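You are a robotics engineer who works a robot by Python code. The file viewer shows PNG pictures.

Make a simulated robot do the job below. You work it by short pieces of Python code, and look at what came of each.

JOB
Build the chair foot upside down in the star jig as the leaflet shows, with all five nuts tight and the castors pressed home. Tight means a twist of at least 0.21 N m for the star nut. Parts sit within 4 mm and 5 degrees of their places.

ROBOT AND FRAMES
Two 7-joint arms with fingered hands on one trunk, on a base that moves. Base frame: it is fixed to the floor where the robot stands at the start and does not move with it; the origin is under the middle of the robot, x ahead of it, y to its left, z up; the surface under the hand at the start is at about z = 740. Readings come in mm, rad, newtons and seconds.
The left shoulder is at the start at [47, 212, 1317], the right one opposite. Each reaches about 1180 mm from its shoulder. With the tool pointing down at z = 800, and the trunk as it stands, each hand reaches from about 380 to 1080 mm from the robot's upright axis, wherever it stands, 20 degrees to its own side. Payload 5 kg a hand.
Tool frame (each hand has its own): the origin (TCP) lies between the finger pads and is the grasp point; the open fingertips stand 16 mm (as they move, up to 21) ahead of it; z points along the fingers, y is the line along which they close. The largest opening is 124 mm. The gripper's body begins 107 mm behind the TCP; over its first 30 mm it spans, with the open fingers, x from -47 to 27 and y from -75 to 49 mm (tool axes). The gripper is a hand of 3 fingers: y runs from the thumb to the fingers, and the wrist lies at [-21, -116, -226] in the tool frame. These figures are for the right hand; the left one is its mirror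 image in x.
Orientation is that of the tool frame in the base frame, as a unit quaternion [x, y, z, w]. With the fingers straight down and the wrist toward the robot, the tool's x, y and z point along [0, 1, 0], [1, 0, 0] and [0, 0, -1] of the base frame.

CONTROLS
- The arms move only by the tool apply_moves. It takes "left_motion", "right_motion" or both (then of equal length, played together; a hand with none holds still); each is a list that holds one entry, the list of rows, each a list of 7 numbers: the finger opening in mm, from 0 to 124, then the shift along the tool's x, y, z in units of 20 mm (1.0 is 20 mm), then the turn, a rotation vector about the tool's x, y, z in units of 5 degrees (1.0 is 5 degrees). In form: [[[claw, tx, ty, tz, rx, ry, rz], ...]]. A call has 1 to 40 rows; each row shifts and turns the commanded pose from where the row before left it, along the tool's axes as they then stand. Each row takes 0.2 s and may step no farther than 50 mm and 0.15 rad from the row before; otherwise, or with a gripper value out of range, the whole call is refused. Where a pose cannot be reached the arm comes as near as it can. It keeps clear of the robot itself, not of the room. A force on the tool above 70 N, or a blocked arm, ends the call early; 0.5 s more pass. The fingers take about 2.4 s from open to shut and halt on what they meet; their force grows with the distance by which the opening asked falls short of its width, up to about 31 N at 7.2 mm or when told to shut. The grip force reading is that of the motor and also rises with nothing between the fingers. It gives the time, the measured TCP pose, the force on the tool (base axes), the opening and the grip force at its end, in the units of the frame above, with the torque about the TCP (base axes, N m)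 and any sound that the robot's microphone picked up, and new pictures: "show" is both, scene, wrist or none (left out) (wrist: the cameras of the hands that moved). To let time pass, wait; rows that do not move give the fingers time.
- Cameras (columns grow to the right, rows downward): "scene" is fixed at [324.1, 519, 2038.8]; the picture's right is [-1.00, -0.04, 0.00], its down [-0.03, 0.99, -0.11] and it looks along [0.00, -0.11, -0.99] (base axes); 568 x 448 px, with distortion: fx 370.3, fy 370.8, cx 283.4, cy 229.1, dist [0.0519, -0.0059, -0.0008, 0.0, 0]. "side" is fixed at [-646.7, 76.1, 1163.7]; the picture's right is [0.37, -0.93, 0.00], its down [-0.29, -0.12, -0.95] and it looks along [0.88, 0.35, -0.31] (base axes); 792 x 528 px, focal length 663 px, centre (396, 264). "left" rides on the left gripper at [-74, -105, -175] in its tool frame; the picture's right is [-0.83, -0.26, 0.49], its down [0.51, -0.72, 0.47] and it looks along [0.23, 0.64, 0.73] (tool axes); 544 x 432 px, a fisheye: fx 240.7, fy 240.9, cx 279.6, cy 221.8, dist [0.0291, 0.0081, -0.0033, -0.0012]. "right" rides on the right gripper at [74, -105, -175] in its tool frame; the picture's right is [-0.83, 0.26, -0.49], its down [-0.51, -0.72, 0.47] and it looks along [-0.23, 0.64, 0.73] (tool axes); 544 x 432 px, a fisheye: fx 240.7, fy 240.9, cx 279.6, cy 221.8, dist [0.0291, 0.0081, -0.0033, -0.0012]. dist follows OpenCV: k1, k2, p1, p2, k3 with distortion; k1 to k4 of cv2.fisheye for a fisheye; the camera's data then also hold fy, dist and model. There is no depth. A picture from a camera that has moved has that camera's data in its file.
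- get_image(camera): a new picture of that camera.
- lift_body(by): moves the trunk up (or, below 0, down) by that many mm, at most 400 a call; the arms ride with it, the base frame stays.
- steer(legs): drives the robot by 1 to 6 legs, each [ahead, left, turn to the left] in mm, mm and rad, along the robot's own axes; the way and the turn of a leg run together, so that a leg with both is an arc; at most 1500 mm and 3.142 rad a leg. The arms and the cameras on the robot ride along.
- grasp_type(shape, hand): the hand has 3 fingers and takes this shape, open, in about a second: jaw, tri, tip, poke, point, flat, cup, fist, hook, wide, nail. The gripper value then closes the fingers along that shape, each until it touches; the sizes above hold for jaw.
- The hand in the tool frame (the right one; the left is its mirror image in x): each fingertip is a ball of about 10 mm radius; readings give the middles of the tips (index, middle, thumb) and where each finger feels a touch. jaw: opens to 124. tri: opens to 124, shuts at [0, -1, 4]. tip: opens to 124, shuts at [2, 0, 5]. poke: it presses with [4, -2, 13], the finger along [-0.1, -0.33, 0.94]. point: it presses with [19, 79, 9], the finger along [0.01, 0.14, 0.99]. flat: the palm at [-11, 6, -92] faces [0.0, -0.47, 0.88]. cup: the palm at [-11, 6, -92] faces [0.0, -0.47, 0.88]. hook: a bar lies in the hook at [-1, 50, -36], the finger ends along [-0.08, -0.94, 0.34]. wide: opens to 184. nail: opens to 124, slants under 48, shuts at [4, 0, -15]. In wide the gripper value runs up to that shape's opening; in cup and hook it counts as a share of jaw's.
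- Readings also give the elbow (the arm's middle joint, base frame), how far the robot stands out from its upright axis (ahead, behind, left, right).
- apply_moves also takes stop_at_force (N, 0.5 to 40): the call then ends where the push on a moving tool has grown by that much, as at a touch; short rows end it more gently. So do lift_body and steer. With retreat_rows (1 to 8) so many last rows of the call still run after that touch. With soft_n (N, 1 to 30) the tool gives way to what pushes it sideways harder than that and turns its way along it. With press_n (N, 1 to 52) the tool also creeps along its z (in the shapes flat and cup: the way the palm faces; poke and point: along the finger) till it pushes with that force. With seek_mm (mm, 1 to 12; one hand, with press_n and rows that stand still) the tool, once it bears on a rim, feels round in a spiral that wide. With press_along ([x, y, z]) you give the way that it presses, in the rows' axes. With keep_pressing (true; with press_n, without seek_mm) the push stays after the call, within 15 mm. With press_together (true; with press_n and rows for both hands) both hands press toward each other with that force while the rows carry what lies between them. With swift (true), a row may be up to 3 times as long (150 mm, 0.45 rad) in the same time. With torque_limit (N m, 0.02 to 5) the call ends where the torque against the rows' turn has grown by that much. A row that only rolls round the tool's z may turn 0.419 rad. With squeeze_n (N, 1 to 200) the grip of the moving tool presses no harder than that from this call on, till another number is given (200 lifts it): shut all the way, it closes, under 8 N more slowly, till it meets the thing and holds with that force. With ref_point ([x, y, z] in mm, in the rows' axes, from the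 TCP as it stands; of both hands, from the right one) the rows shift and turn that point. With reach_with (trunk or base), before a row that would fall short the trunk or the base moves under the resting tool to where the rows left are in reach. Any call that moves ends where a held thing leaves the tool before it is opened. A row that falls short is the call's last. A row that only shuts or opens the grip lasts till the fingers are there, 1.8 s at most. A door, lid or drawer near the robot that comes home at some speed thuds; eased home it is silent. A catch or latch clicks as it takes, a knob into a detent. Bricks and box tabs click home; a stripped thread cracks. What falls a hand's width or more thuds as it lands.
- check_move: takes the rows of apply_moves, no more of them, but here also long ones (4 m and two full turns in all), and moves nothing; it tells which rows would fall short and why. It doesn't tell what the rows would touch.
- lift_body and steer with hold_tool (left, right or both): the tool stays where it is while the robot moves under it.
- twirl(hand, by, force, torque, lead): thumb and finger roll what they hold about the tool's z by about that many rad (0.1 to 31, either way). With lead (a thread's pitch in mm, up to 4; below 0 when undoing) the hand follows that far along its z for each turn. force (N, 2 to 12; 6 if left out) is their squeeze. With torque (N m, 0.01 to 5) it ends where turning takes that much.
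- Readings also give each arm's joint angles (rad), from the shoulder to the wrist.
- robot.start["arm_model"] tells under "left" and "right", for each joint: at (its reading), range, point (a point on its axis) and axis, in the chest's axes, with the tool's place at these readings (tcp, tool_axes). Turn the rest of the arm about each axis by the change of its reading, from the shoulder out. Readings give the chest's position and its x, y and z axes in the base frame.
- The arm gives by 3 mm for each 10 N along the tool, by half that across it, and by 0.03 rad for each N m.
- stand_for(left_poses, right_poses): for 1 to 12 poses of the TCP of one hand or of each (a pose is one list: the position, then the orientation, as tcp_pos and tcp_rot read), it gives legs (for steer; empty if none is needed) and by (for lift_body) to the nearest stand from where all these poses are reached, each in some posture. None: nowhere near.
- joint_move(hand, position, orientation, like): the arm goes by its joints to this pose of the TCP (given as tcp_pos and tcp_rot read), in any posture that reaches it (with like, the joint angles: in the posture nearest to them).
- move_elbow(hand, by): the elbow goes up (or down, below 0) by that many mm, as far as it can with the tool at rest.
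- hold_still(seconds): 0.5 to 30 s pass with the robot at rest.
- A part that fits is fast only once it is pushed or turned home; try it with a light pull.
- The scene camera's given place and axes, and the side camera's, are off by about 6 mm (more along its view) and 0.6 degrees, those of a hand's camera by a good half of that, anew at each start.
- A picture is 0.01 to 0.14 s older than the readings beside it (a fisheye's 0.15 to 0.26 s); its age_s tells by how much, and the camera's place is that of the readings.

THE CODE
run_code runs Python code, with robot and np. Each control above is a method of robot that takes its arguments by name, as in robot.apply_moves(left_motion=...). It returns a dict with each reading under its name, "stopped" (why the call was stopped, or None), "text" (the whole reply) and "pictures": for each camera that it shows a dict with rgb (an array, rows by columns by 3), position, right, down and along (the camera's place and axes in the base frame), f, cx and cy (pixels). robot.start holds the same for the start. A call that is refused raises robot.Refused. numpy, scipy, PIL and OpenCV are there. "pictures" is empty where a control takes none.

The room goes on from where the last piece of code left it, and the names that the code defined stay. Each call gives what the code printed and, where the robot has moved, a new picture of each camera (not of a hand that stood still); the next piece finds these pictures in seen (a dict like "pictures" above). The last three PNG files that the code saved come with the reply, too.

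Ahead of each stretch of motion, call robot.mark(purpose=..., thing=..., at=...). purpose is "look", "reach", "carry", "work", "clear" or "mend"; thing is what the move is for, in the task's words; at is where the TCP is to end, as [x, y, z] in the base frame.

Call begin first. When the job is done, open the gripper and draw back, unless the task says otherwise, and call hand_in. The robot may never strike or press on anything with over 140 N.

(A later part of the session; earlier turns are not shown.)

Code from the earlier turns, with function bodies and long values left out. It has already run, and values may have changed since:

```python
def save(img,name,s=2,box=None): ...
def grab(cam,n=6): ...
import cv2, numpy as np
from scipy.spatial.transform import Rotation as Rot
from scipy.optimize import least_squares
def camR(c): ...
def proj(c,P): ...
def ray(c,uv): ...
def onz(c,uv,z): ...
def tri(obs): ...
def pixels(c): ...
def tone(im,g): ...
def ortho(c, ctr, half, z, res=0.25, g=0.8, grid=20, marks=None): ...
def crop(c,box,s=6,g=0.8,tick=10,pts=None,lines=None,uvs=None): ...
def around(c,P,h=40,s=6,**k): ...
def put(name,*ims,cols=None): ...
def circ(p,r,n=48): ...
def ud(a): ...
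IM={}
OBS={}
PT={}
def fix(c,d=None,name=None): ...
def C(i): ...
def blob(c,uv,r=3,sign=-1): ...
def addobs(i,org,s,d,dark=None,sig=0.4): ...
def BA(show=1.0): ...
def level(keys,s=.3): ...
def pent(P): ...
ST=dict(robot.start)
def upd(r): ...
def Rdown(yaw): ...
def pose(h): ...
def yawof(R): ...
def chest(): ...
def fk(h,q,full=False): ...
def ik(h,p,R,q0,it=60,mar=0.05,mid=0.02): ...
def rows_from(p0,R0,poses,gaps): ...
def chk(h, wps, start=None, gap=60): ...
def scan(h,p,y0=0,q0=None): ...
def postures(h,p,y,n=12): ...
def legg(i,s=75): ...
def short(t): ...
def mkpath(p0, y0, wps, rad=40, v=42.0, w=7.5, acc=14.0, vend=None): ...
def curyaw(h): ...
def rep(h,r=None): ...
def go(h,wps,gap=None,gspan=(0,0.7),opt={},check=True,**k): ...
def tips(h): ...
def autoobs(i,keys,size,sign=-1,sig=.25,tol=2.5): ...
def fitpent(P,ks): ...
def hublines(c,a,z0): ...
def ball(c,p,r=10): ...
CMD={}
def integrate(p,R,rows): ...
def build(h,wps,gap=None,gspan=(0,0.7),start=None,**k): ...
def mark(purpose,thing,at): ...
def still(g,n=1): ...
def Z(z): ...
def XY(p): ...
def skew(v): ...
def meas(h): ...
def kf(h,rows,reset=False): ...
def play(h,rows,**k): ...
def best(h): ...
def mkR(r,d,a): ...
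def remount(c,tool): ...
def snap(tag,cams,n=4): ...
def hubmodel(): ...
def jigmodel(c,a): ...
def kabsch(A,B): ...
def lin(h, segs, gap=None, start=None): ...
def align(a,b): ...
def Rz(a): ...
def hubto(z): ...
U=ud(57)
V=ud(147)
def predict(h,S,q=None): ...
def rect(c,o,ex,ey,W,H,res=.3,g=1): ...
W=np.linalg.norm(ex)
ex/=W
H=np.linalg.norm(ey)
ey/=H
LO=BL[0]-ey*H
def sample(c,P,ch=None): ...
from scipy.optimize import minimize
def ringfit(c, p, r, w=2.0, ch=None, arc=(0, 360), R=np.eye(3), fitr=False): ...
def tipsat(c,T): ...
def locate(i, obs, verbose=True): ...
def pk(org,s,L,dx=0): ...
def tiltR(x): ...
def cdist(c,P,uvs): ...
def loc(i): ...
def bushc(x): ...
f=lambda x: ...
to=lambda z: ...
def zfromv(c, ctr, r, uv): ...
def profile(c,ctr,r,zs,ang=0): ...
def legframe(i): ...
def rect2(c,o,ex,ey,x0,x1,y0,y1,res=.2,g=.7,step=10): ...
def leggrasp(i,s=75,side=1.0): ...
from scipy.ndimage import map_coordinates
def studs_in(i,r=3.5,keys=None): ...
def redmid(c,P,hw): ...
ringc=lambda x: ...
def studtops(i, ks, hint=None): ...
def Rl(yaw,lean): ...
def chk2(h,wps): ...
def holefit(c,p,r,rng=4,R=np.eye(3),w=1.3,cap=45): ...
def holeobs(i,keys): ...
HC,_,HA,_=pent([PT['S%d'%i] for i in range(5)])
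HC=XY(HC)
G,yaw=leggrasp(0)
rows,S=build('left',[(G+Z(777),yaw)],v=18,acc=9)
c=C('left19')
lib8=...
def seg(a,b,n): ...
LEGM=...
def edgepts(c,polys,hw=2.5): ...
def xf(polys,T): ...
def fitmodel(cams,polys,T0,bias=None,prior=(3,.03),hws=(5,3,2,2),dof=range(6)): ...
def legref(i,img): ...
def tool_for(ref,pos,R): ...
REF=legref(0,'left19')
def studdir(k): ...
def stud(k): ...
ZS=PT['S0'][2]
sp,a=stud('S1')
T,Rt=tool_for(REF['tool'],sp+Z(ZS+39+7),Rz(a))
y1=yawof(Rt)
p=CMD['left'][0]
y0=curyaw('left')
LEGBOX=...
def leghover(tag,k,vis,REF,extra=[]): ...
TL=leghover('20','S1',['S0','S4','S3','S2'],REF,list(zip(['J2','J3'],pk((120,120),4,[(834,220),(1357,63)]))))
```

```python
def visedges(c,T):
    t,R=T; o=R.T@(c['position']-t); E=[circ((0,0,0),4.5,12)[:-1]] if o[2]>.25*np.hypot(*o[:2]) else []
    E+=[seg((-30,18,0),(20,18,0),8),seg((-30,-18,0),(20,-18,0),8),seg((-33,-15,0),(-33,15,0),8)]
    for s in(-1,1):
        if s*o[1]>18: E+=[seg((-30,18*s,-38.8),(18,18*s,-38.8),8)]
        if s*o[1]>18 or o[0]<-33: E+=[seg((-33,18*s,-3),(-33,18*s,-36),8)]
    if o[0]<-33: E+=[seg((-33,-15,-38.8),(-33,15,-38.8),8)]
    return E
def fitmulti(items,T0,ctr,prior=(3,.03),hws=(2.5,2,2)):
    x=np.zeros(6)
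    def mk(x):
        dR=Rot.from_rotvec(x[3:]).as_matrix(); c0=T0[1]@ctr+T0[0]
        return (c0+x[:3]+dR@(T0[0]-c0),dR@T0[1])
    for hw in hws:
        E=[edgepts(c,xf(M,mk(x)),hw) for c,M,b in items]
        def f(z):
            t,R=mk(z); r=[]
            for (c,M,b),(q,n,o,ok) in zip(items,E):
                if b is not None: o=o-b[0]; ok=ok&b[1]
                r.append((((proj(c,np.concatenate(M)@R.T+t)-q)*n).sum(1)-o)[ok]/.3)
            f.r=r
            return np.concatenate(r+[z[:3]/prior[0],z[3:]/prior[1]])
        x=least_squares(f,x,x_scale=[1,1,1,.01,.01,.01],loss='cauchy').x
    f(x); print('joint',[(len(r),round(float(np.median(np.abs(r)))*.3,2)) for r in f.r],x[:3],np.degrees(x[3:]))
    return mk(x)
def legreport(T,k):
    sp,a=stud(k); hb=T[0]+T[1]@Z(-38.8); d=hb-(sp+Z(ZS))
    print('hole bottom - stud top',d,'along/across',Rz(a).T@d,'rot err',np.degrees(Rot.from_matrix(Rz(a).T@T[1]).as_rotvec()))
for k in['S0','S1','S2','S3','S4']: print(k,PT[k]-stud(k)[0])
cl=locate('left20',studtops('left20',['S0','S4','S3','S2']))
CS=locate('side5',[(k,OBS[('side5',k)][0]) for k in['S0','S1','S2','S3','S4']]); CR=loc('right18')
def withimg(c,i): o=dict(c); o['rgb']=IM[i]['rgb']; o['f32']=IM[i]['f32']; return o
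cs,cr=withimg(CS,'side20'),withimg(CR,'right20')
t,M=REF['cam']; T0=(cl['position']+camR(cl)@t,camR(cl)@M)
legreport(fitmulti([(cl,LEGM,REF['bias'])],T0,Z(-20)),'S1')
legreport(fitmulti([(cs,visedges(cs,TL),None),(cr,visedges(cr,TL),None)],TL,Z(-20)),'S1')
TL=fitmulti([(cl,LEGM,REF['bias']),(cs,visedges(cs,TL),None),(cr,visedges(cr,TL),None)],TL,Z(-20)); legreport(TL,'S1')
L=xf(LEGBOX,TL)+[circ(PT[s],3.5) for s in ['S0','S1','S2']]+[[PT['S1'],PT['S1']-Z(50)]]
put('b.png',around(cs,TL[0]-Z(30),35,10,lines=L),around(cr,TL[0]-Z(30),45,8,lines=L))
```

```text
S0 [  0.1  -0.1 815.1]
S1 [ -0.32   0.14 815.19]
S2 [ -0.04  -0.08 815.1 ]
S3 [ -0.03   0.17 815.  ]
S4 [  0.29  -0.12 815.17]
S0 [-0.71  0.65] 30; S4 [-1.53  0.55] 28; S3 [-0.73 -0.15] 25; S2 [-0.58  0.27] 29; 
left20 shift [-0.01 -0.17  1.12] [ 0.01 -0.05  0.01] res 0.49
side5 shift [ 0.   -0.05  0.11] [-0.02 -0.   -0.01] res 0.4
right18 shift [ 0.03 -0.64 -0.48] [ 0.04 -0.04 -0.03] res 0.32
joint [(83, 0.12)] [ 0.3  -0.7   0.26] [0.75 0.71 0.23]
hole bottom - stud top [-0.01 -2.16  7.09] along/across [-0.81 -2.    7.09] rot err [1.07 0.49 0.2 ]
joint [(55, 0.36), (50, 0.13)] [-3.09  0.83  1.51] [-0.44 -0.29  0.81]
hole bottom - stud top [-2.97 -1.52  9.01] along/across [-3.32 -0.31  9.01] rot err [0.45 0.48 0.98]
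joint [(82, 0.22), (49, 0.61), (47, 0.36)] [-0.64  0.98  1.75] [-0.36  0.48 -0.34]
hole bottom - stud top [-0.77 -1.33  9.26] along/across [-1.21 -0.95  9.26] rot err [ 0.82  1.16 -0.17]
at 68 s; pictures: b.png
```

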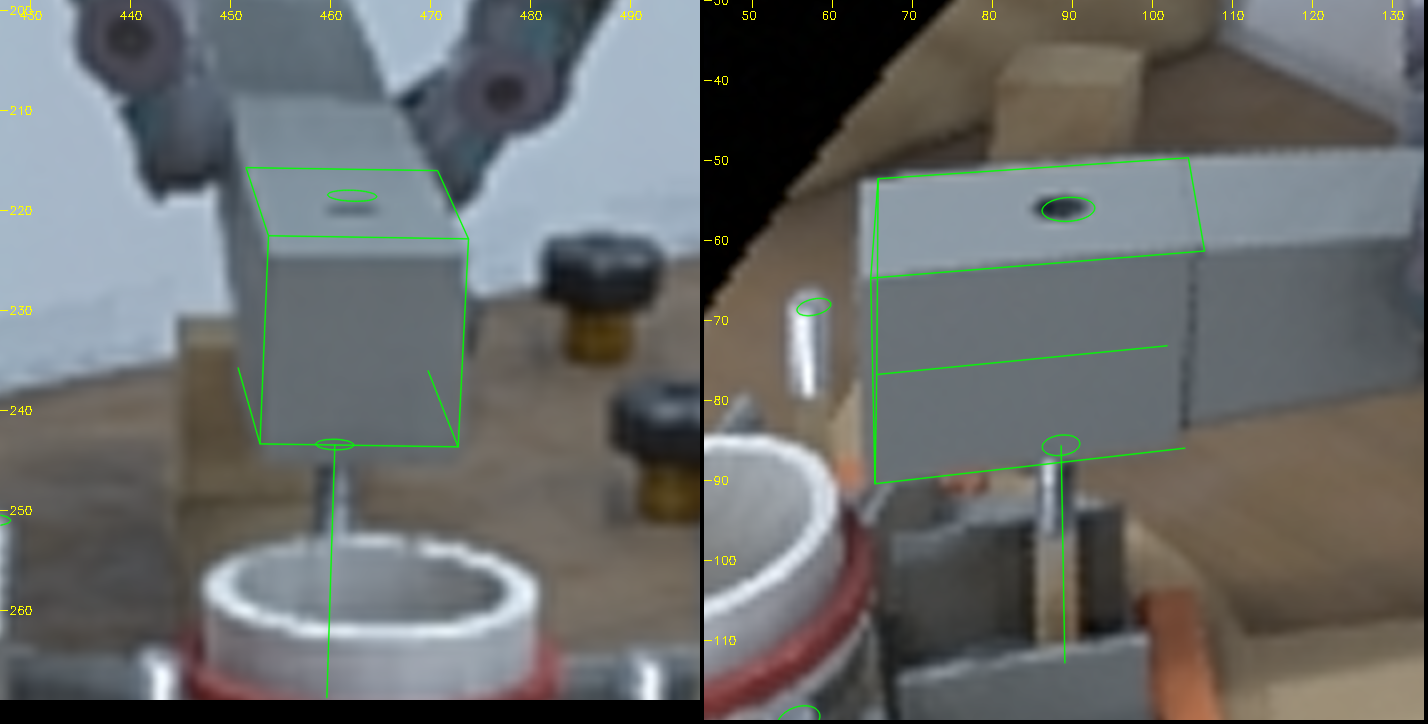

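```python
def match(g0,g1,uv,h=7,rng=4):
    o=np.arange(-h,h+.1); U_,V_=np.meshgrid(uv[0]+o,uv[1]+o); nz=lambda a:(a-a.mean())/(a.std()+1e-6)
    A=nz(map_coordinates(g0,[V_,U_],order=1)); f=lambda d:-np.mean(A*nz(map_coordinates(g1,[V_+d[1],U_+d[0]],order=1)))
    st=min([np.array([i,j],float) for i in range(-rng,rng+1) for j in range(-rng,rng+1)],key=f)
    s=minimize(f,st,method='Nelder-Mead',options=dict(initial_simplex=st+np.vstack([np.zeros(2),.4*np.eye(2)]),xatol=.01,fatol=1e-5))
    return s.x,-s.fun
def reloc(cref,img,pts):
    sm=lambda c: cv2.GaussianBlur(pixels(c).mean(2),(0,0),.6)
    g0,g1=sm(cref),sm(IM[img]); P=[];UV=[]
    for p in pts:
        uv=proj(cref,p)
        if not(10<uv[0]<g0.shape[1]-10 and 10<uv[1]<g0.shape[0]-10): continue
        d,s=match(g0,g1,uv)
        if s>.9: P.append(p); UV.append(uv+d)
    P=np.array(P);UV=np.array(UV); base=withimg(cref,img); base.pop('raw',None)
    f=lambda d: np.r_[((proj(fix(base,d),P)-UV)/.1).ravel(),d/np.array([1.5]*3+[.004]*3)]
    s=least_squares(f,np.zeros(6),x_scale=[1,1,1,.002,.002,.002],loss='cauchy'); o=fix(base,s.x); o.pop('raw')
    print('reloc',img,len(P),s.x[:3],np.degrees(s.x[3:]),np.median(np.abs(s.fun[:-6]*.1)).round(2)); return o
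JCc,_,JA,_=pent([PT['J%d'%i] for i in range(5)])
STAT=[PT[k] for k in['S0','S1','S2','S3','J0','J1','J2','Ua','Ub','N0','N1','N2','N3']]+[JCc+95*ud(JA+72*k)+s*30*ud(JA+72*k+90)+Z(5) for k in range(5) for s in(-1,1)]+[JCc+285*ud(JA+72*k)+s*15*ud(JA+72*k+90)+Z(32) for k in range(5) for s in(-1,1)]
cr=reloc(CR,'right20',STAT); cs=withimg(CS,'side20')
for e in(-33,-34):
    def visedges(c,T,e=e):
        t,R=T; o=R.T@(c['position']-t); E=[circ((0,0,0),4.5,12)[:-1]] if o[2]>.25*np.hypot(*o[:2]) else []
        E+=[seg((-30,18,0),(20,18,0),8),seg((-30,-18,0),(20,-18,0),8),seg((e,-15,0),(e,15,0),8)]
        for s in(-1,1):
            if s*o[1]>18: E+=[seg((-30,18*s,-38.8),(18,18*s,-38.8),8)]
            if s*o[1]>18 or o[0]<-33: E+=[seg((e,18*s,-3),(e,18*s,-36),8)]
        if o[0]<-33: E+=[seg((e,-15,-38.8),(e,15,-38.8),8)]
        return E
    legreport(fitmulti([(cs,visedges(cs,TL),None),(cr,visedges(cr,TL),None)],TL,Z(-20)),'S1')
    T2=fitmulti([(cl,LEGM,REF['bias']),(cs,visedges(cs,TL),None),(cr,visedges(cr,TL),None)],TL,Z(-20)); legreport(T2,'S1')
print(tri([(c,proj(c,holefit(c,TL[0],4.5,w=w)[0])) for c,w in((cl,1.3),(cr,2.5))]+[(cs,np.array([461.8,219.9]))]),TL[0],PT['S1'])
L=xf(LEGBOX,T2)+[circ(PT[s],3.5) for s in ['S0','S1','S2']]+[[PT['S1'],PT['S1']-Z(50)]]
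put('b.png',around(cs,TL[0]-Z(30),35,10,lines=L),around(cr,TL[0]-Z(30),45,8,lines=L))
```

```text
reloc right20 19 [-0.32  0.14  1.04] [-0.03  0.09 -0.  ] 0.09
joint [(53, 0.23), (51, 0.27)] [-1.2  -0.15 -1.51] [ 0.14 -1.87  0.86]
hole bottom - stud top [-1.36 -1.44  7.75] along/across [-1.8  -0.83  7.75] rot err [ 0.25 -0.62  0.69]
joint [(83, 0.14), (54, 0.62), (52, 0.25)] [ 0.19 -0.34 -0.85] [ 0.23 -0.19  0.12]
hole bottom - stud top [-0.52 -1.6   8.41] along/across [-1.08 -1.29  8.41] rot err [ 0.97  0.9  -0.05]
joint [(54, 0.26), (51, 0.21)] [-0.43  0.23 -1.26] [-0.06 -1.23  0.95]
hole bottom - stud top [-0.8  -1.12  7.99] along/across [-1.16 -0.75  7.99] rot err [0.3  0.05 0.77]
joint [(83, 0.14), (54, 0.63), (52, 0.23)] [ 0.18 -0.36 -0.85] [ 0.22 -0.2   0.12]
hole bottom - stud top [-0.52 -1.62  8.4 ] along/across [-1.08 -1.31  8.4 ] rot err [ 0.95  0.89 -0.05]
(array([495.34, 404.55, 861.69]), [array([1.1, 0.6]), array([0.2, 0.4]), array([ 0.3, -0.5])]) [495.92 404.58 863.15] [495.43 406.28 815.19]
at 68 s; pictures: b.png
```

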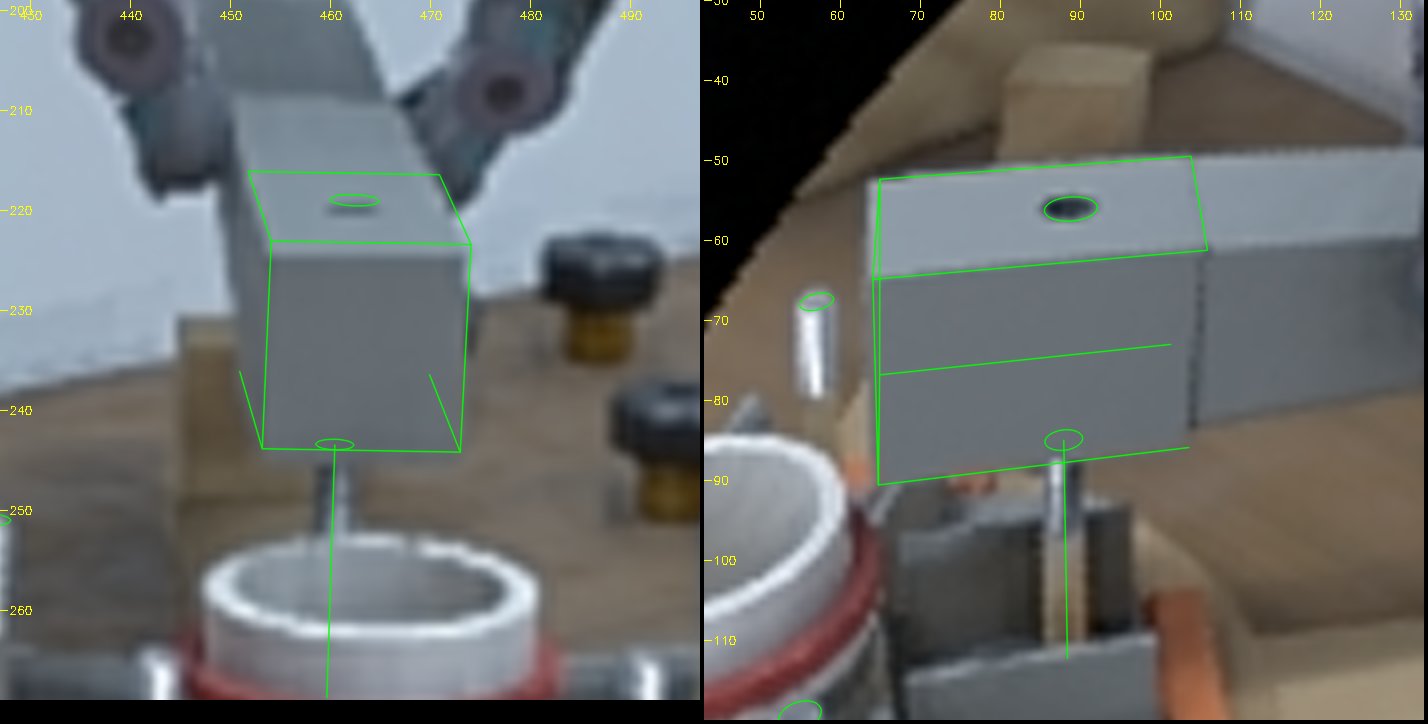

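```python
def leginsert(T,k,force=3.5,adj=(0,0)):
    sp,a=stud(k); hb=T[0]+T[1]@Z(-38.8); dR=Rz(a)@T[1].T; p,Rt=CMD['left']; sp=sp+Rz(a)@[*adj,0]
    to=lambda z: sp+Z(z)+dR@(p-hb)
    mark('carry','leg',to(ZS-58))
    rows=lin('left',[(to(ZS+3.5),dR@Rt,2),(to(ZS-4),dR@Rt,3),(to(ZS-62),dR@Rt,12)])
    r=play('left',rows,stop_at_force=force)
    d=meas('left')[0][2]-to(ZS)[2]; print('leg bottom under stud top',d); return d
TL=(T2[0]+Rz(HA)@[0,0.3,0],Rot.from_rotvec(np.radians([-.2,-.35,.3])).as_matrix()@T2[1]); legreport(TL,'S1')
d=leginsert(TL,'S1')
snap('21',['left','side','right'])
put('a.png',crop(C('left21'),(120,120,520,400),3,tick=20))
put('b.png',crop(C('side21'),(400,200,520,300),7),crop(C('right21'),(20,40,240,160),4))
```

```text
hole bottom - stud top [-0.4  -1.48  8.4 ] along/across [-0.92 -1.23  8.4 ] rot err [0.63 0.64 0.25]
left t 71.8 pos [566.3 433.1 797.3] yaw -68.21 tilt [ 0.76 -0.32] F [0.5, 0.3, -1.9] T [-0.01, -0.02, 0.02] gap 28.0 grip 19.6 stopped stopped in row 17 (left hand): the force on the tool changed by as much as was asked; the commanded pose now lies on the row's line, as far along as the tool got
    left_touch: [[-8.1, 14.8, 5.7], [15.4, 15.1, 4.1], [0.0, -19.5, 2.9]] | left joints allow a turn about the tool's z of: [2.269, -5.236] | stopped in row 17 (left hand): the force on the tool changed by as much as was asked; the commanded pose now lies on the row's line, as far along as the tool got
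    cmd [566.11 432.3  797.95] -68.21 innov [ 0.68 -0.5   6.69] [-0.06  0.05  0.03]
leg bottom under stud top -55.30870151440138
at 72 s; pictures: scene, left, side, a.png, b.png
```

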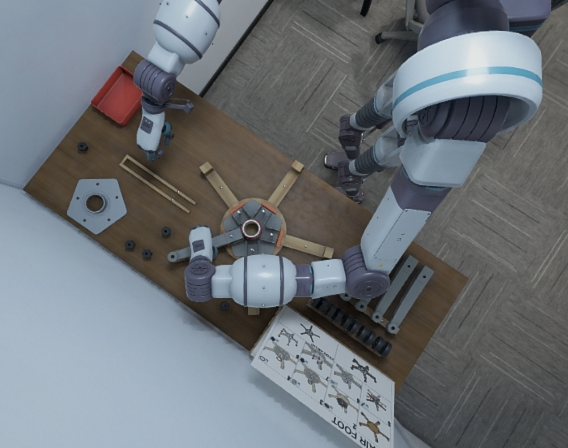

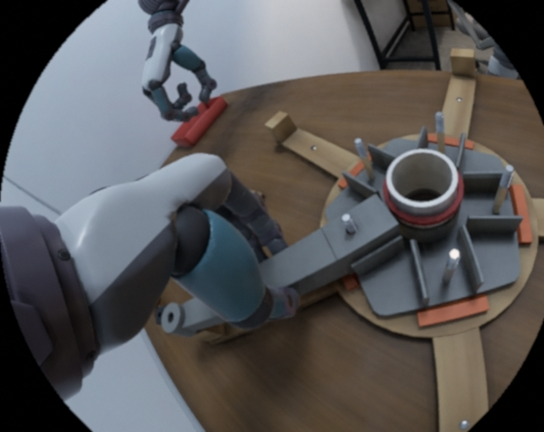

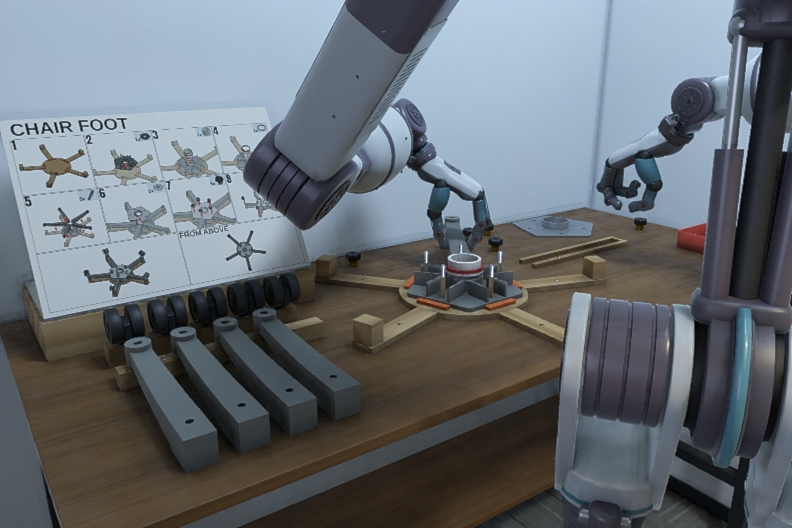

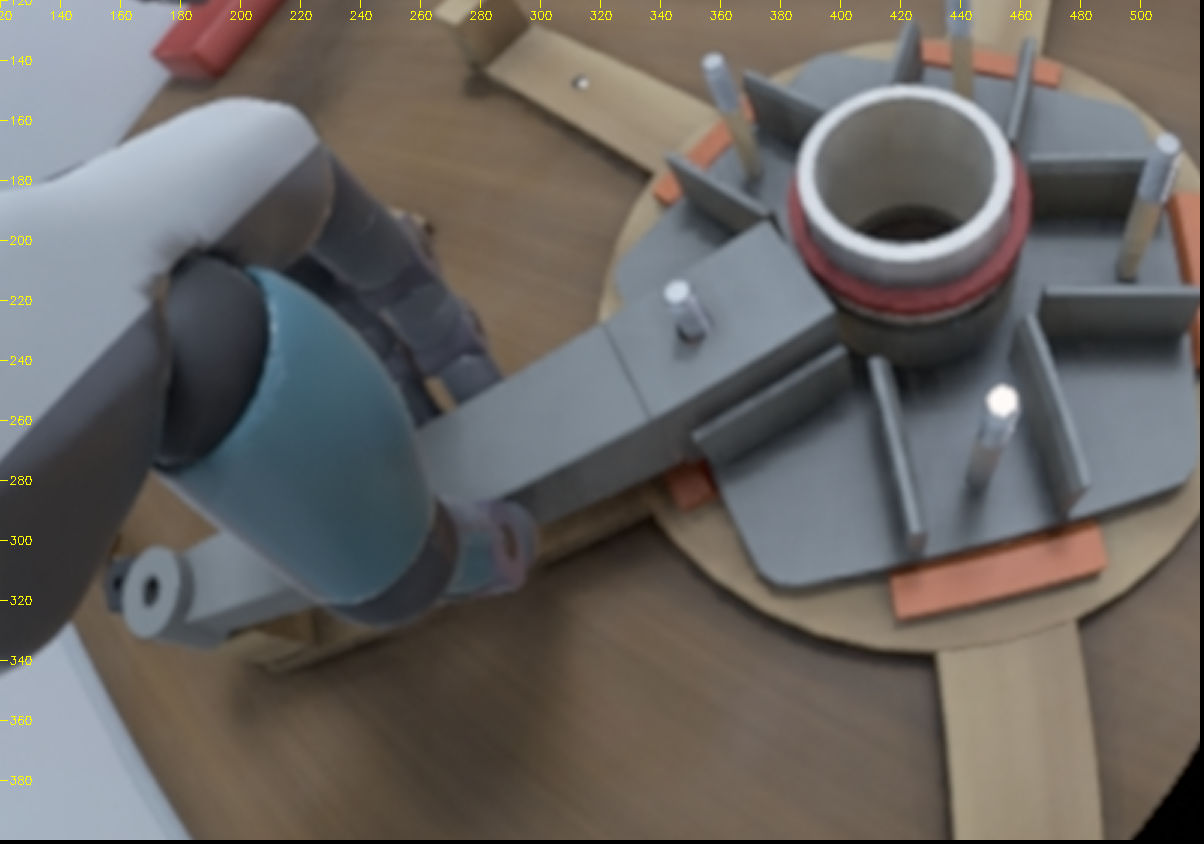

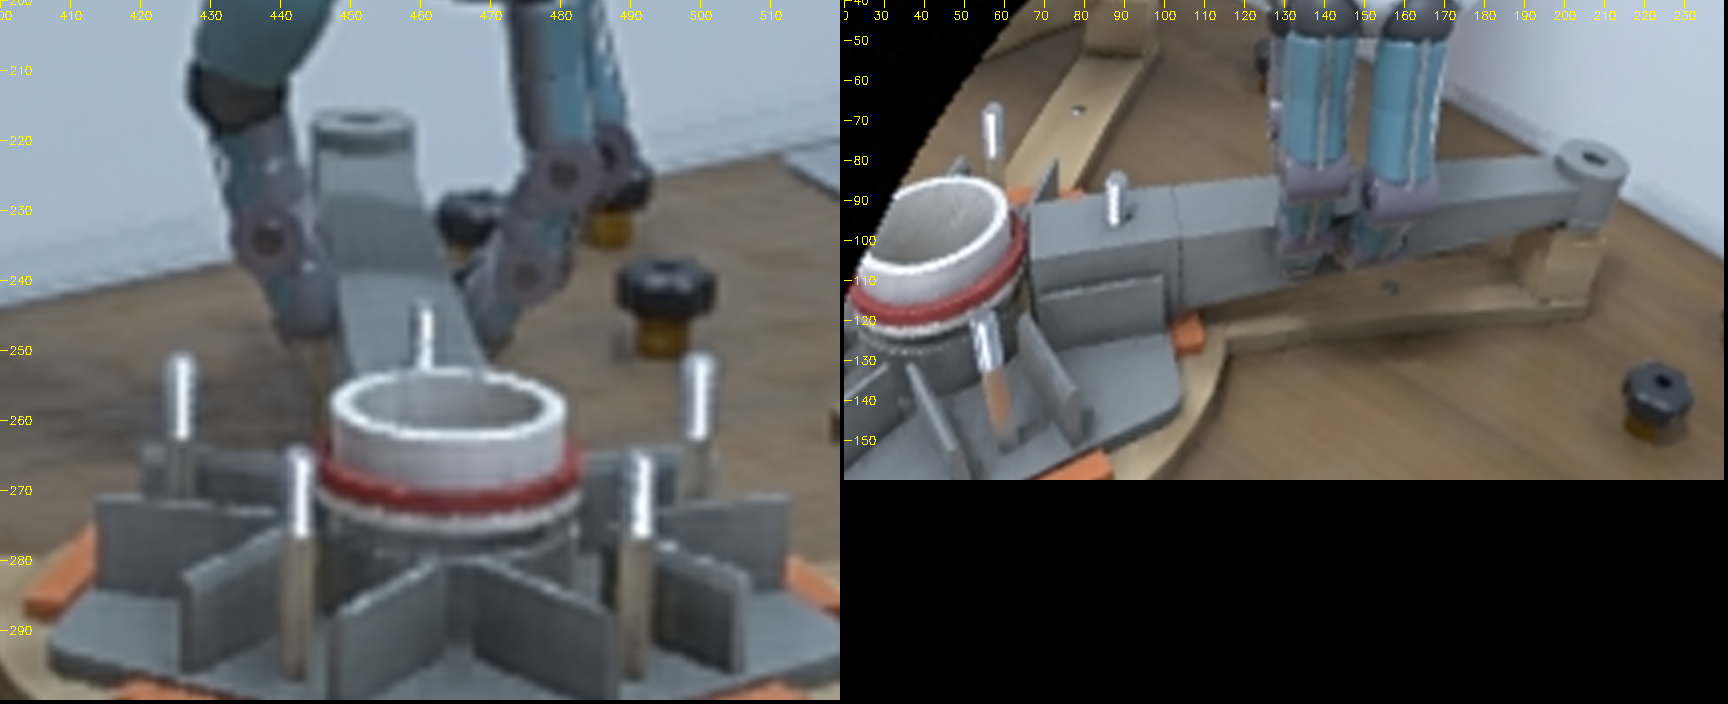

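```python
def legrelease(down=1.5):
    p,Rt=CMD['left']; mark('clear','leg',XY(p)+Z(850))
    play('left',lin('left',[(p-Z(down),Rt,1)])+still(41,1))
def legfetch(i,tag,via=[]):
    p=CMD['left'][0]; y0=curyaw('left'); G,yaw=leggrasp(i)
    mark('reach','leg',G+Z(777))
    r=go('left',[(XY(p)+Z(855),y0)]+via+[(G+Z(850),yaw),(G+Z(800),yaw)],v=42,acc=10,rad=[30]+[60]*len(via)+[25])
    snap(tag+'h',['left'],2); c=C('left'+tag+'h')
    d=np.mean([holefit(c,PT[k],5.5 if k.endswith('c') else 4.5,rng=6)[0]-PT[k] for k in['L%dh'%i,'L%dc'%i]],0); print('seen offset',d)
    if np.linalg.norm(d)>5: raise RuntimeError('leg has moved')
    rows,S=build('left',[(G+XY(d)*.6+Z(777),yaw)],v=14,acc=8)
    r=play('left',rows+still(0,1),squeeze_n=20); print(ST['left_fingertips'])
    snap(tag,['left','right','side','scene']); return legref(i,'left'+tag)
legrelease()
REF=legfetch(1,'22'); print(REF['tool'])
put('a.png',crop(C('left22'),(120,180,480,400),3,tick=20),crop(C('right22'),(20,40,240,160),4))
```

```text
left t 73.2 pos [565.7 432.5 797.1] yaw -68.21 tilt [ 0.76 -0.32] F [0.6, -0.7, -0.3] T [0.05, -0.01, 0.0] gap 41.4 grip 0.1 stopped None
    left joints allow a turn about the tool's z of: [2.269, -5.236]
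    cmd [565.79 432.14 797.  ] -68.21 innov [-0.63 -0.31  1.07] [-0.02  0.02  0.04]
left t 77.5 pos [ 43.3 484.4 798.3] yaw -33.13 tilt [-0.05 -0.16] F [0.5, -0.7, -0.6] T [-0.03, 0.02, 0.02] gap 41.7 grip 0.0 stopped None
    left joints allow a turn about the tool's z of: [3.665, -1.222]
    cmd [ 43.13 484.02 799.1 ] -33.13 innov [ 0.63  1.37 -1.81] [-0.1  -0.02 -0.16]
seen offset [0.86 0.33 0.  ]
left t 79.9 pos [ 42.8 481.8 775.7] yaw -33.13 tilt [0. 0.] F [-1.0, -0.4, 0.7] T [-0.02, 0.0, 0.0] gap 31.2 grip 19.7 stopped None
    left_touch: [[-9.2, 17.3, 4.4], [15.1, 16.2, 3.6], [-0.6, -18.2, 2.6]] | left joints allow a turn about the tool's z of: [3.665, -1.047]
    cmd [ 43.24 483.02 776.68] -33.13 innov [-0.53 -1.34 -0.88] [ 0.01 -0.04 -0.19]
[[-7.1, 23.0, 3.6], [15.2, 23.0, 4.5], [-1.2, -26.5, 2.7]]
fit n 69 med 0.27 d [ 1.18 -0.8   0.  ] [0.   0.   0.38]
(array([-74.57,   0.47,  -1.37]), array([[ 1.  , -0.01,  0.  ],
       [-0.01, -1.  ,  0.  ],
       [ 0.  , -0.  , -1.  ]]))
at 80 s; pictures: scene, left, side, a.png
```

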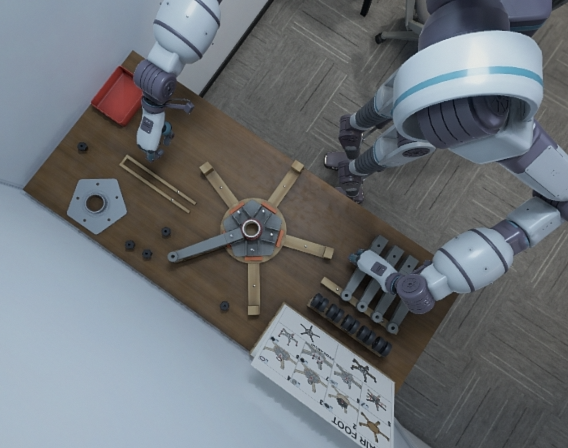

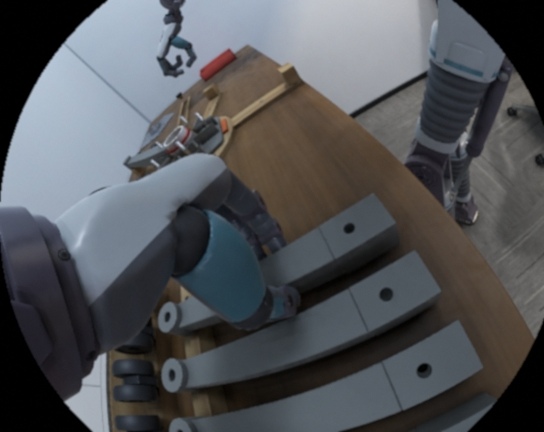

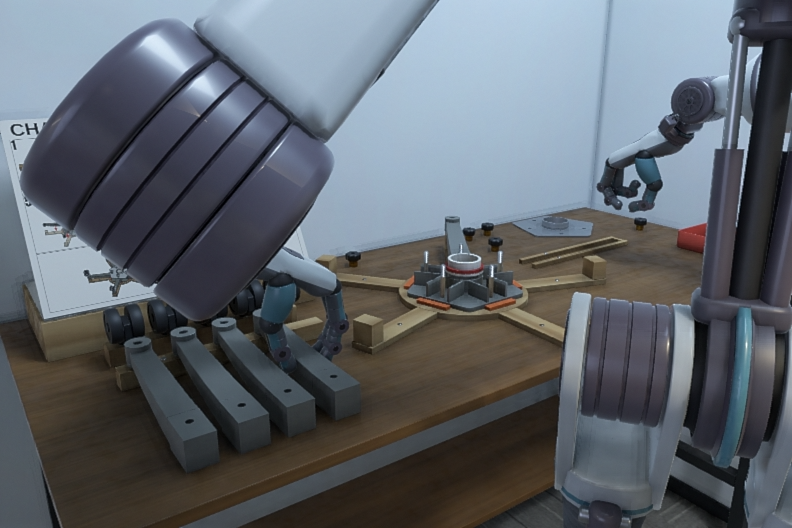

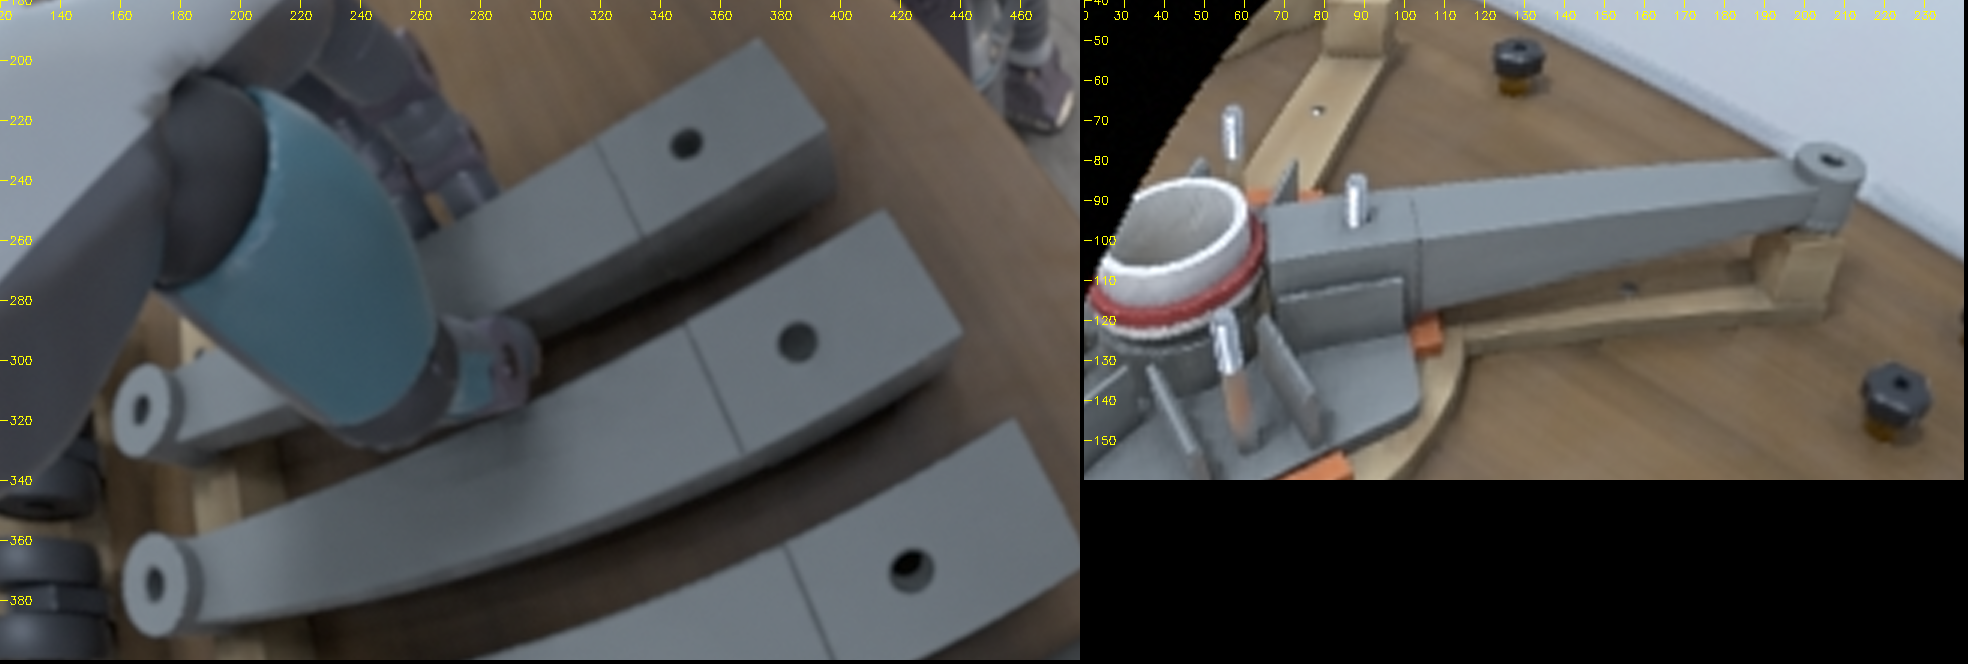

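```python
REF0=legref(0,'left19')
def leafdist(P):
    # distance of points to the leaflet board and its stand
    P=np.atleast_2d(P); d=P-LO; a=np.clip(d@ex,0,W); b=np.clip(d@ey,0,H); d1=np.linalg.norm(d-np.outer(a,ex)-np.outer(b,ey),axis=1)
    q=np.stack([P@U,P@V,P[:,2]],1); d2=np.linalg.norm(q-np.clip(q,[688,75,740],[895,502,803]),axis=1)
    return np.minimum(d1,d2)
def clearance(h,S,held=None):
    m={'held':1e9,'hand':1e9,'arm':1e9,'wall':1e9}; sx=1 if h=='right' else -1
    HP=np.array([(0,45,0),(0,-45,0),(0,60,-40),(0,55,-90),(0,-60,-110),(74*sx,-105,-175),(-21*sx,-116,-226)],float)
    for s,(q,el,wr,e) in zip(S,predict(h,S)):
        R=Rdown(s[3]); hp=HP@R.T+s[:3]; arm=np.linspace(el,wr,8)
        m['hand']=min(m['hand'],(leafdist(hp)-[12,12,15,25,30,25,55]).min()); m['arm']=min(m['arm'],leafdist(arm).min()-90)
        m['wall']=min(m['wall'],(900-hp@U-[12,12,15,25,30,25,55]).min(),(900-arm@U).min()-90,(hp@V+905-[12,12,15,25,30,25,55]).min())
        if held is not None: m['held']=min(m['held'],leafdist(held@R.T+s[:3]).min())
    return {k:round(v) for k,v in m.items() if v<1e8}
LEGP=np.array([(143,y,z) for y in(-17,17) for z in(-18,14)]+[(-108,y,z) for y in(-18,18) for z in(0,38)],float)
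def legcarry(k,img,via=[],zc=876,dry=False,rad=None,**kw):
    c=C(img); t,M=REF['cam']; T=fitmulti([(c,LEGM,REF0['bias'])],(c['position']+camR(c)@t,camR(c)@M),Z(-20))
    tp,tR=c['tool']; REF['tool']=(tR.T@(T[0]-tp),tR.T@T[1])
    sp,a=stud(k); T,Rt=tool_for(REF['tool'],sp+Z(ZS+39+7),Rz(a)); y1=a-90+((yawof(Rt)-a+90+180)%360-180)
    p=CMD['left'][0]; y0=curyaw('left'); wps=[(XY(p)+Z(zc),y0)]+via+[(XY(T)+Z(max(zc-4,T[2]+4)),y1),(T,y1)]
    kw=dict(dict(v=38,acc=9,rad=rad or [45]+[70]*len(via)+[12]),**kw)
    rows,S=build('left',wps,**kw); cl=clearance('left',S,LEGP); print(T,y1,len(rows),cl)
    if dry or min(cl.values())<15: print(robot.check_move(left_motion=[rows[:40]])['text']); return None
    mark('carry','leg',XY(T)+Z(796)); r=go('left',wps,**kw); print(ST['left_elbow']); return r
def leghover(tag,k,vis,useright=True):
    snap(tag,['left','side','right'])
    cl=locate('left'+tag,studtops('left'+tag,vis)); cs=withimg(CS,'side'+tag); cr=reloc(CR,'right'+tag,STAT)
    t,M=REF['cam']; T0=(cl['position']+camR(cl)@t,camR(cl)@M)
    T1=fitmulti([(cl,LEGM,REF0['bias'])],T0,Z(-20),hws=(4,2.5,2)); legreport(T1,k)
    it=[(cs,visedges(cs,T1),None)]+([(cr,visedges(cr,T1),None)] if useright else [])
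    legreport(fitmulti(it,T1,Z(-20),prior=(1.5,.015)),k)
    T=fitmulti([(cl,LEGM,REF0['bias'])]+it,T1,Z(-20)); legreport(T,k)
    L=xf(LEGBOX,T)+[circ(PT[s],3.5) for s in ['S0','S1','S2','S3','S4']]+[[PT[k],PT[k]-Z(50)]]
    put('a.png',crop(cl,(140,150,520,360),3,tick=20,lines=L))
    put('b.png',around(cs,T[0]-Z(30),35,10,lines=L),around(cr,T[0]-Z(30),45,8,lines=L))
    return T
r=legcarry('S0','left22',via=[(np.array([300,455,876.]),-12)])
if r: TL=leghover('23','S0',['S1','S4','S3','S2'])
```

```text
fit n 85 med 0.13 d [0.8  0.67 0.  ] [ 0.    0.   -0.32]
joint [(83, 0.12)] [0.24 1.38 1.04] [ 0.13  0.04 -0.23]
[421.7  523.19 858.61] 3.5144208489818567 18 {'held': 30, 'hand': 118, 'arm': 120, 'wall': 174}
left t 84.0 pos [422.1 522.8 859.8] yaw 3.24 tilt [-0.24 -0.25] F [0.0, -0.3, -2.0] T [0.03, 0.02, 0.01] gap 30.6 grip 19.6 stopped None
    left_touch: [[-8.9, 17.1, 4.5], [14.7, 16.3, 4.4], [-1.5, -18.6, 2.8]] | left joints allow a turn about the tool's z of: [3.491, -4.712]
    cmd [421.88 523.16 858.97] 3.24 innov [0.62 0.17 2.07] [-0.18  0.18 -0.25]
[-95.0, 414.3, 952.6]
S1 [ 0.69 -0.77] 12; S4 [-1.15 -0.76] 29; S3 [-0.54 -1.71] 30; S2 [ 0.41 -1.29] 20; 
left23 shift [0.25 0.04 1.79] [-0.02 -0.04  0.04] res 0.45
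reloc right23 15 [ 0.07 -0.2   0.89] [-0.09  0.06 -0.01] 0.04
joint [(82, 0.13)] [-0.74  0.8   1.75] [-0.51  0.61 -0.14]
hole bottom - stud top [0.61 0.22 7.11] along/across [ 0.18 -0.63  7.11] rot err [ 0.81  0.54 -0.02]
joint [(55, 0.24), (26, 0.24)] [-0.17 -0.56 -0.05] [-0.47 -0.69 -0.02]
hole bottom - stud top [ 0.67 -0.5   7.06] along/across [-0.54 -0.63  7.06] rot err [ 0.16  1.05 -0.04]
joint [(82, 0.13), (54, 0.26), (24, 0.18)] [-0.04 -0.05  0.02] [-0.02  0.03 -0.02]
hole bottom - stud top [0.56 0.16 7.13] along/across [ 0.12 -0.57  7.13] rot err [ 0.85  0.55 -0.03]
at 84 s; pictures: scene, left, side, a.png, b.png
```

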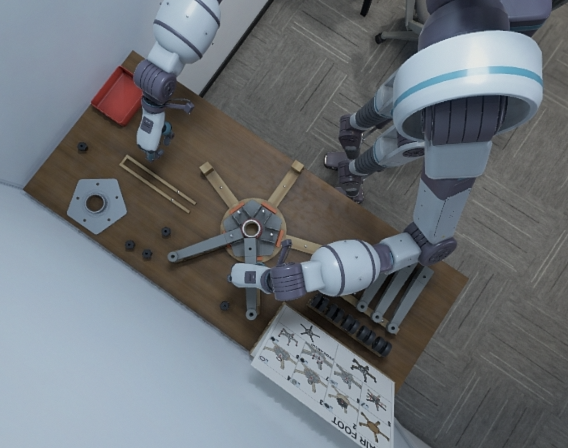

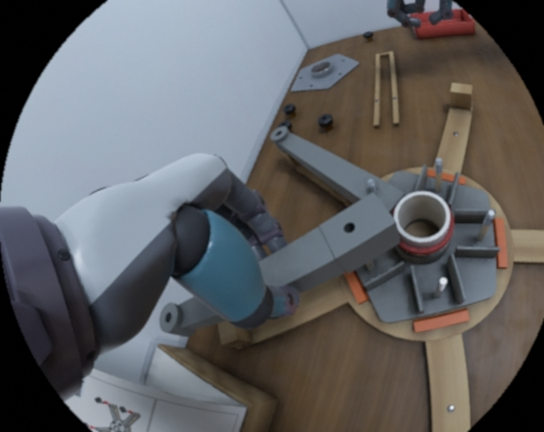

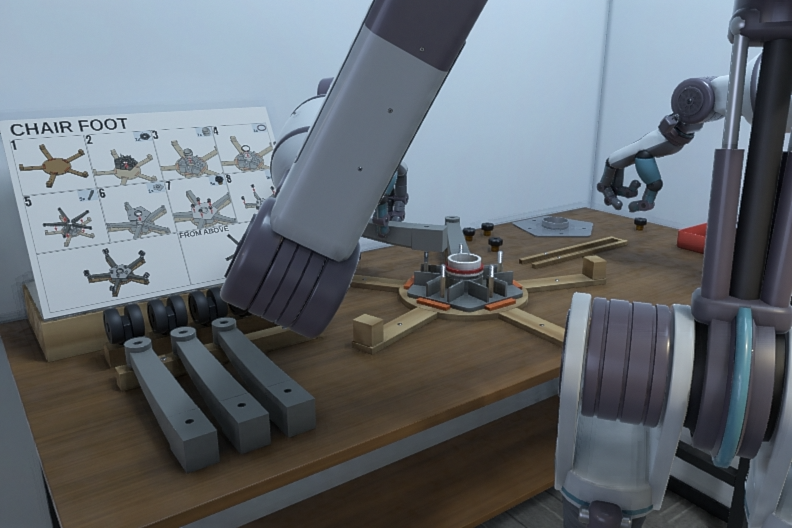

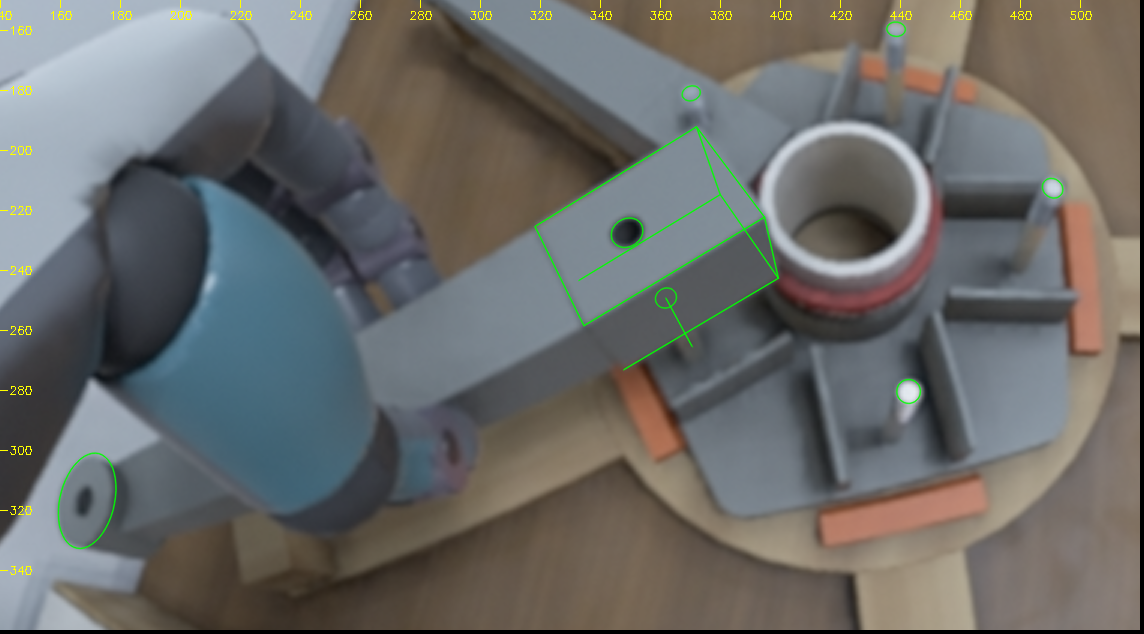

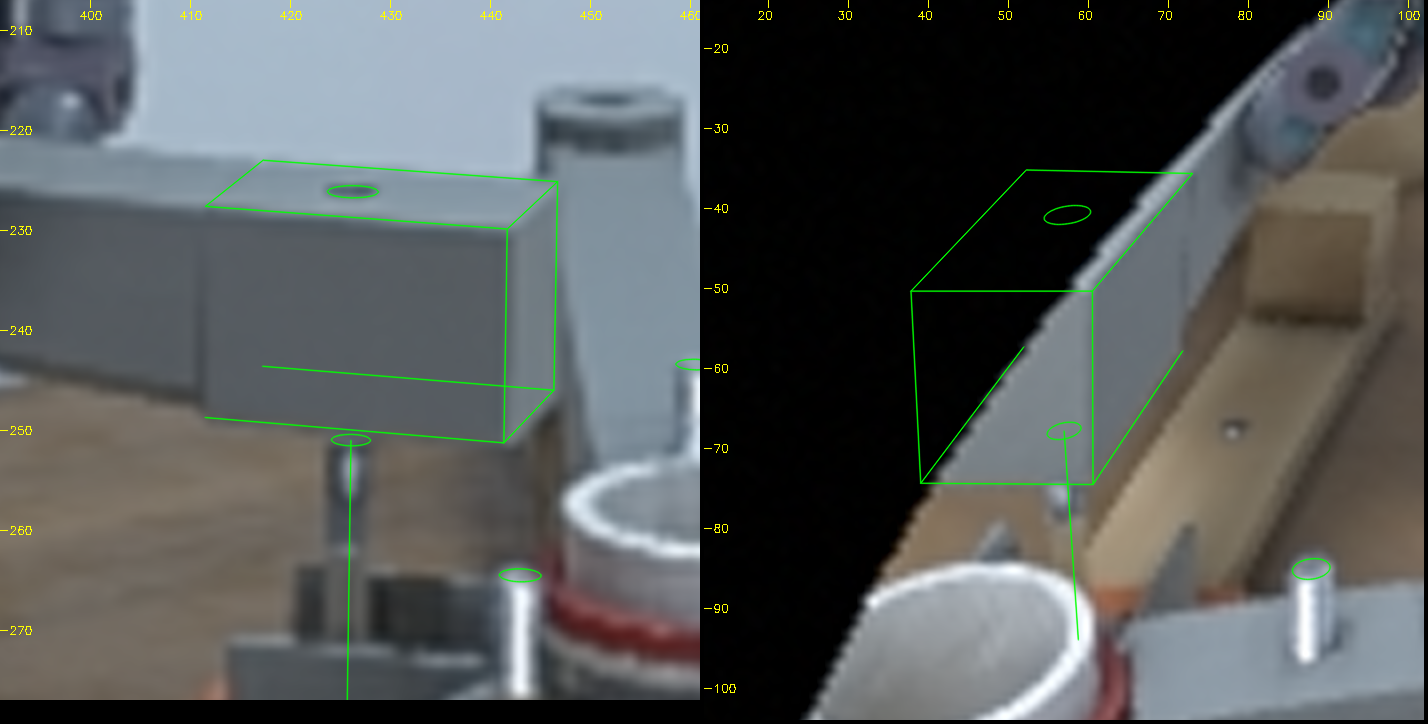

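```python
def leginsert(T,k,force=3.5,adj=(0,0)):
    sp,a=stud(k); hb=T[0]+T[1]@Z(-38.8); dR=Rz(a)@T[1].T; p,Rt=CMD['left']; sp=sp+Rz(a)@[*adj,0]
    to=lambda z: sp+Z(z)+dR@(p-hb)
    mark('carry','leg',to(ZS-58))
    rows=lin('left',[(to(ZS+3.5),dR@Rt,2),(to(ZS-4),dR@Rt,2),(to(ZS-54),dR@Rt,10),(to(ZS-57.3),dR@Rt,2)])
    r=play('left',rows,stop_at_force=force)
    d=meas('left')[0][2]-to(ZS)[2]; print('leg bottom under stud top',d,ST['left_elbow']); return d
d=leginsert(TL,'S0',force=4,adj=(0.2,0))
snap('24',['left','side'],2)
put('a.png',crop(C('left24'),(120,120,520,400),3,tick=20),crop(C('side24'),(380,200,520,300),5))
```

```text
left t 87.4 pos [421.8 523.3 797.5] yaw 3.56 tilt [0.55 0.58] F [0.0, -0.5, -2.5] T [-0.03, 0.03, 0.0] gap 30.6 grip 19.9 stopped None
    left_touch: [[-8.7, 17.1, 4.5], [14.5, 16.1, 5.4], [-0.7, -18.1, 3.2]] | left joints allow a turn about the tool's z of: [3.491, -0.698]
    cmd [420.85 522.86 795.81] 3.56 innov [0.61 0.31 3.25] [ 0.03  0.19 -0.03]
leg bottom under stud top -54.80377978575416 [-109.8, 389.0, 945.6]
at 87 s; pictures: scene, left, side, a.png
```

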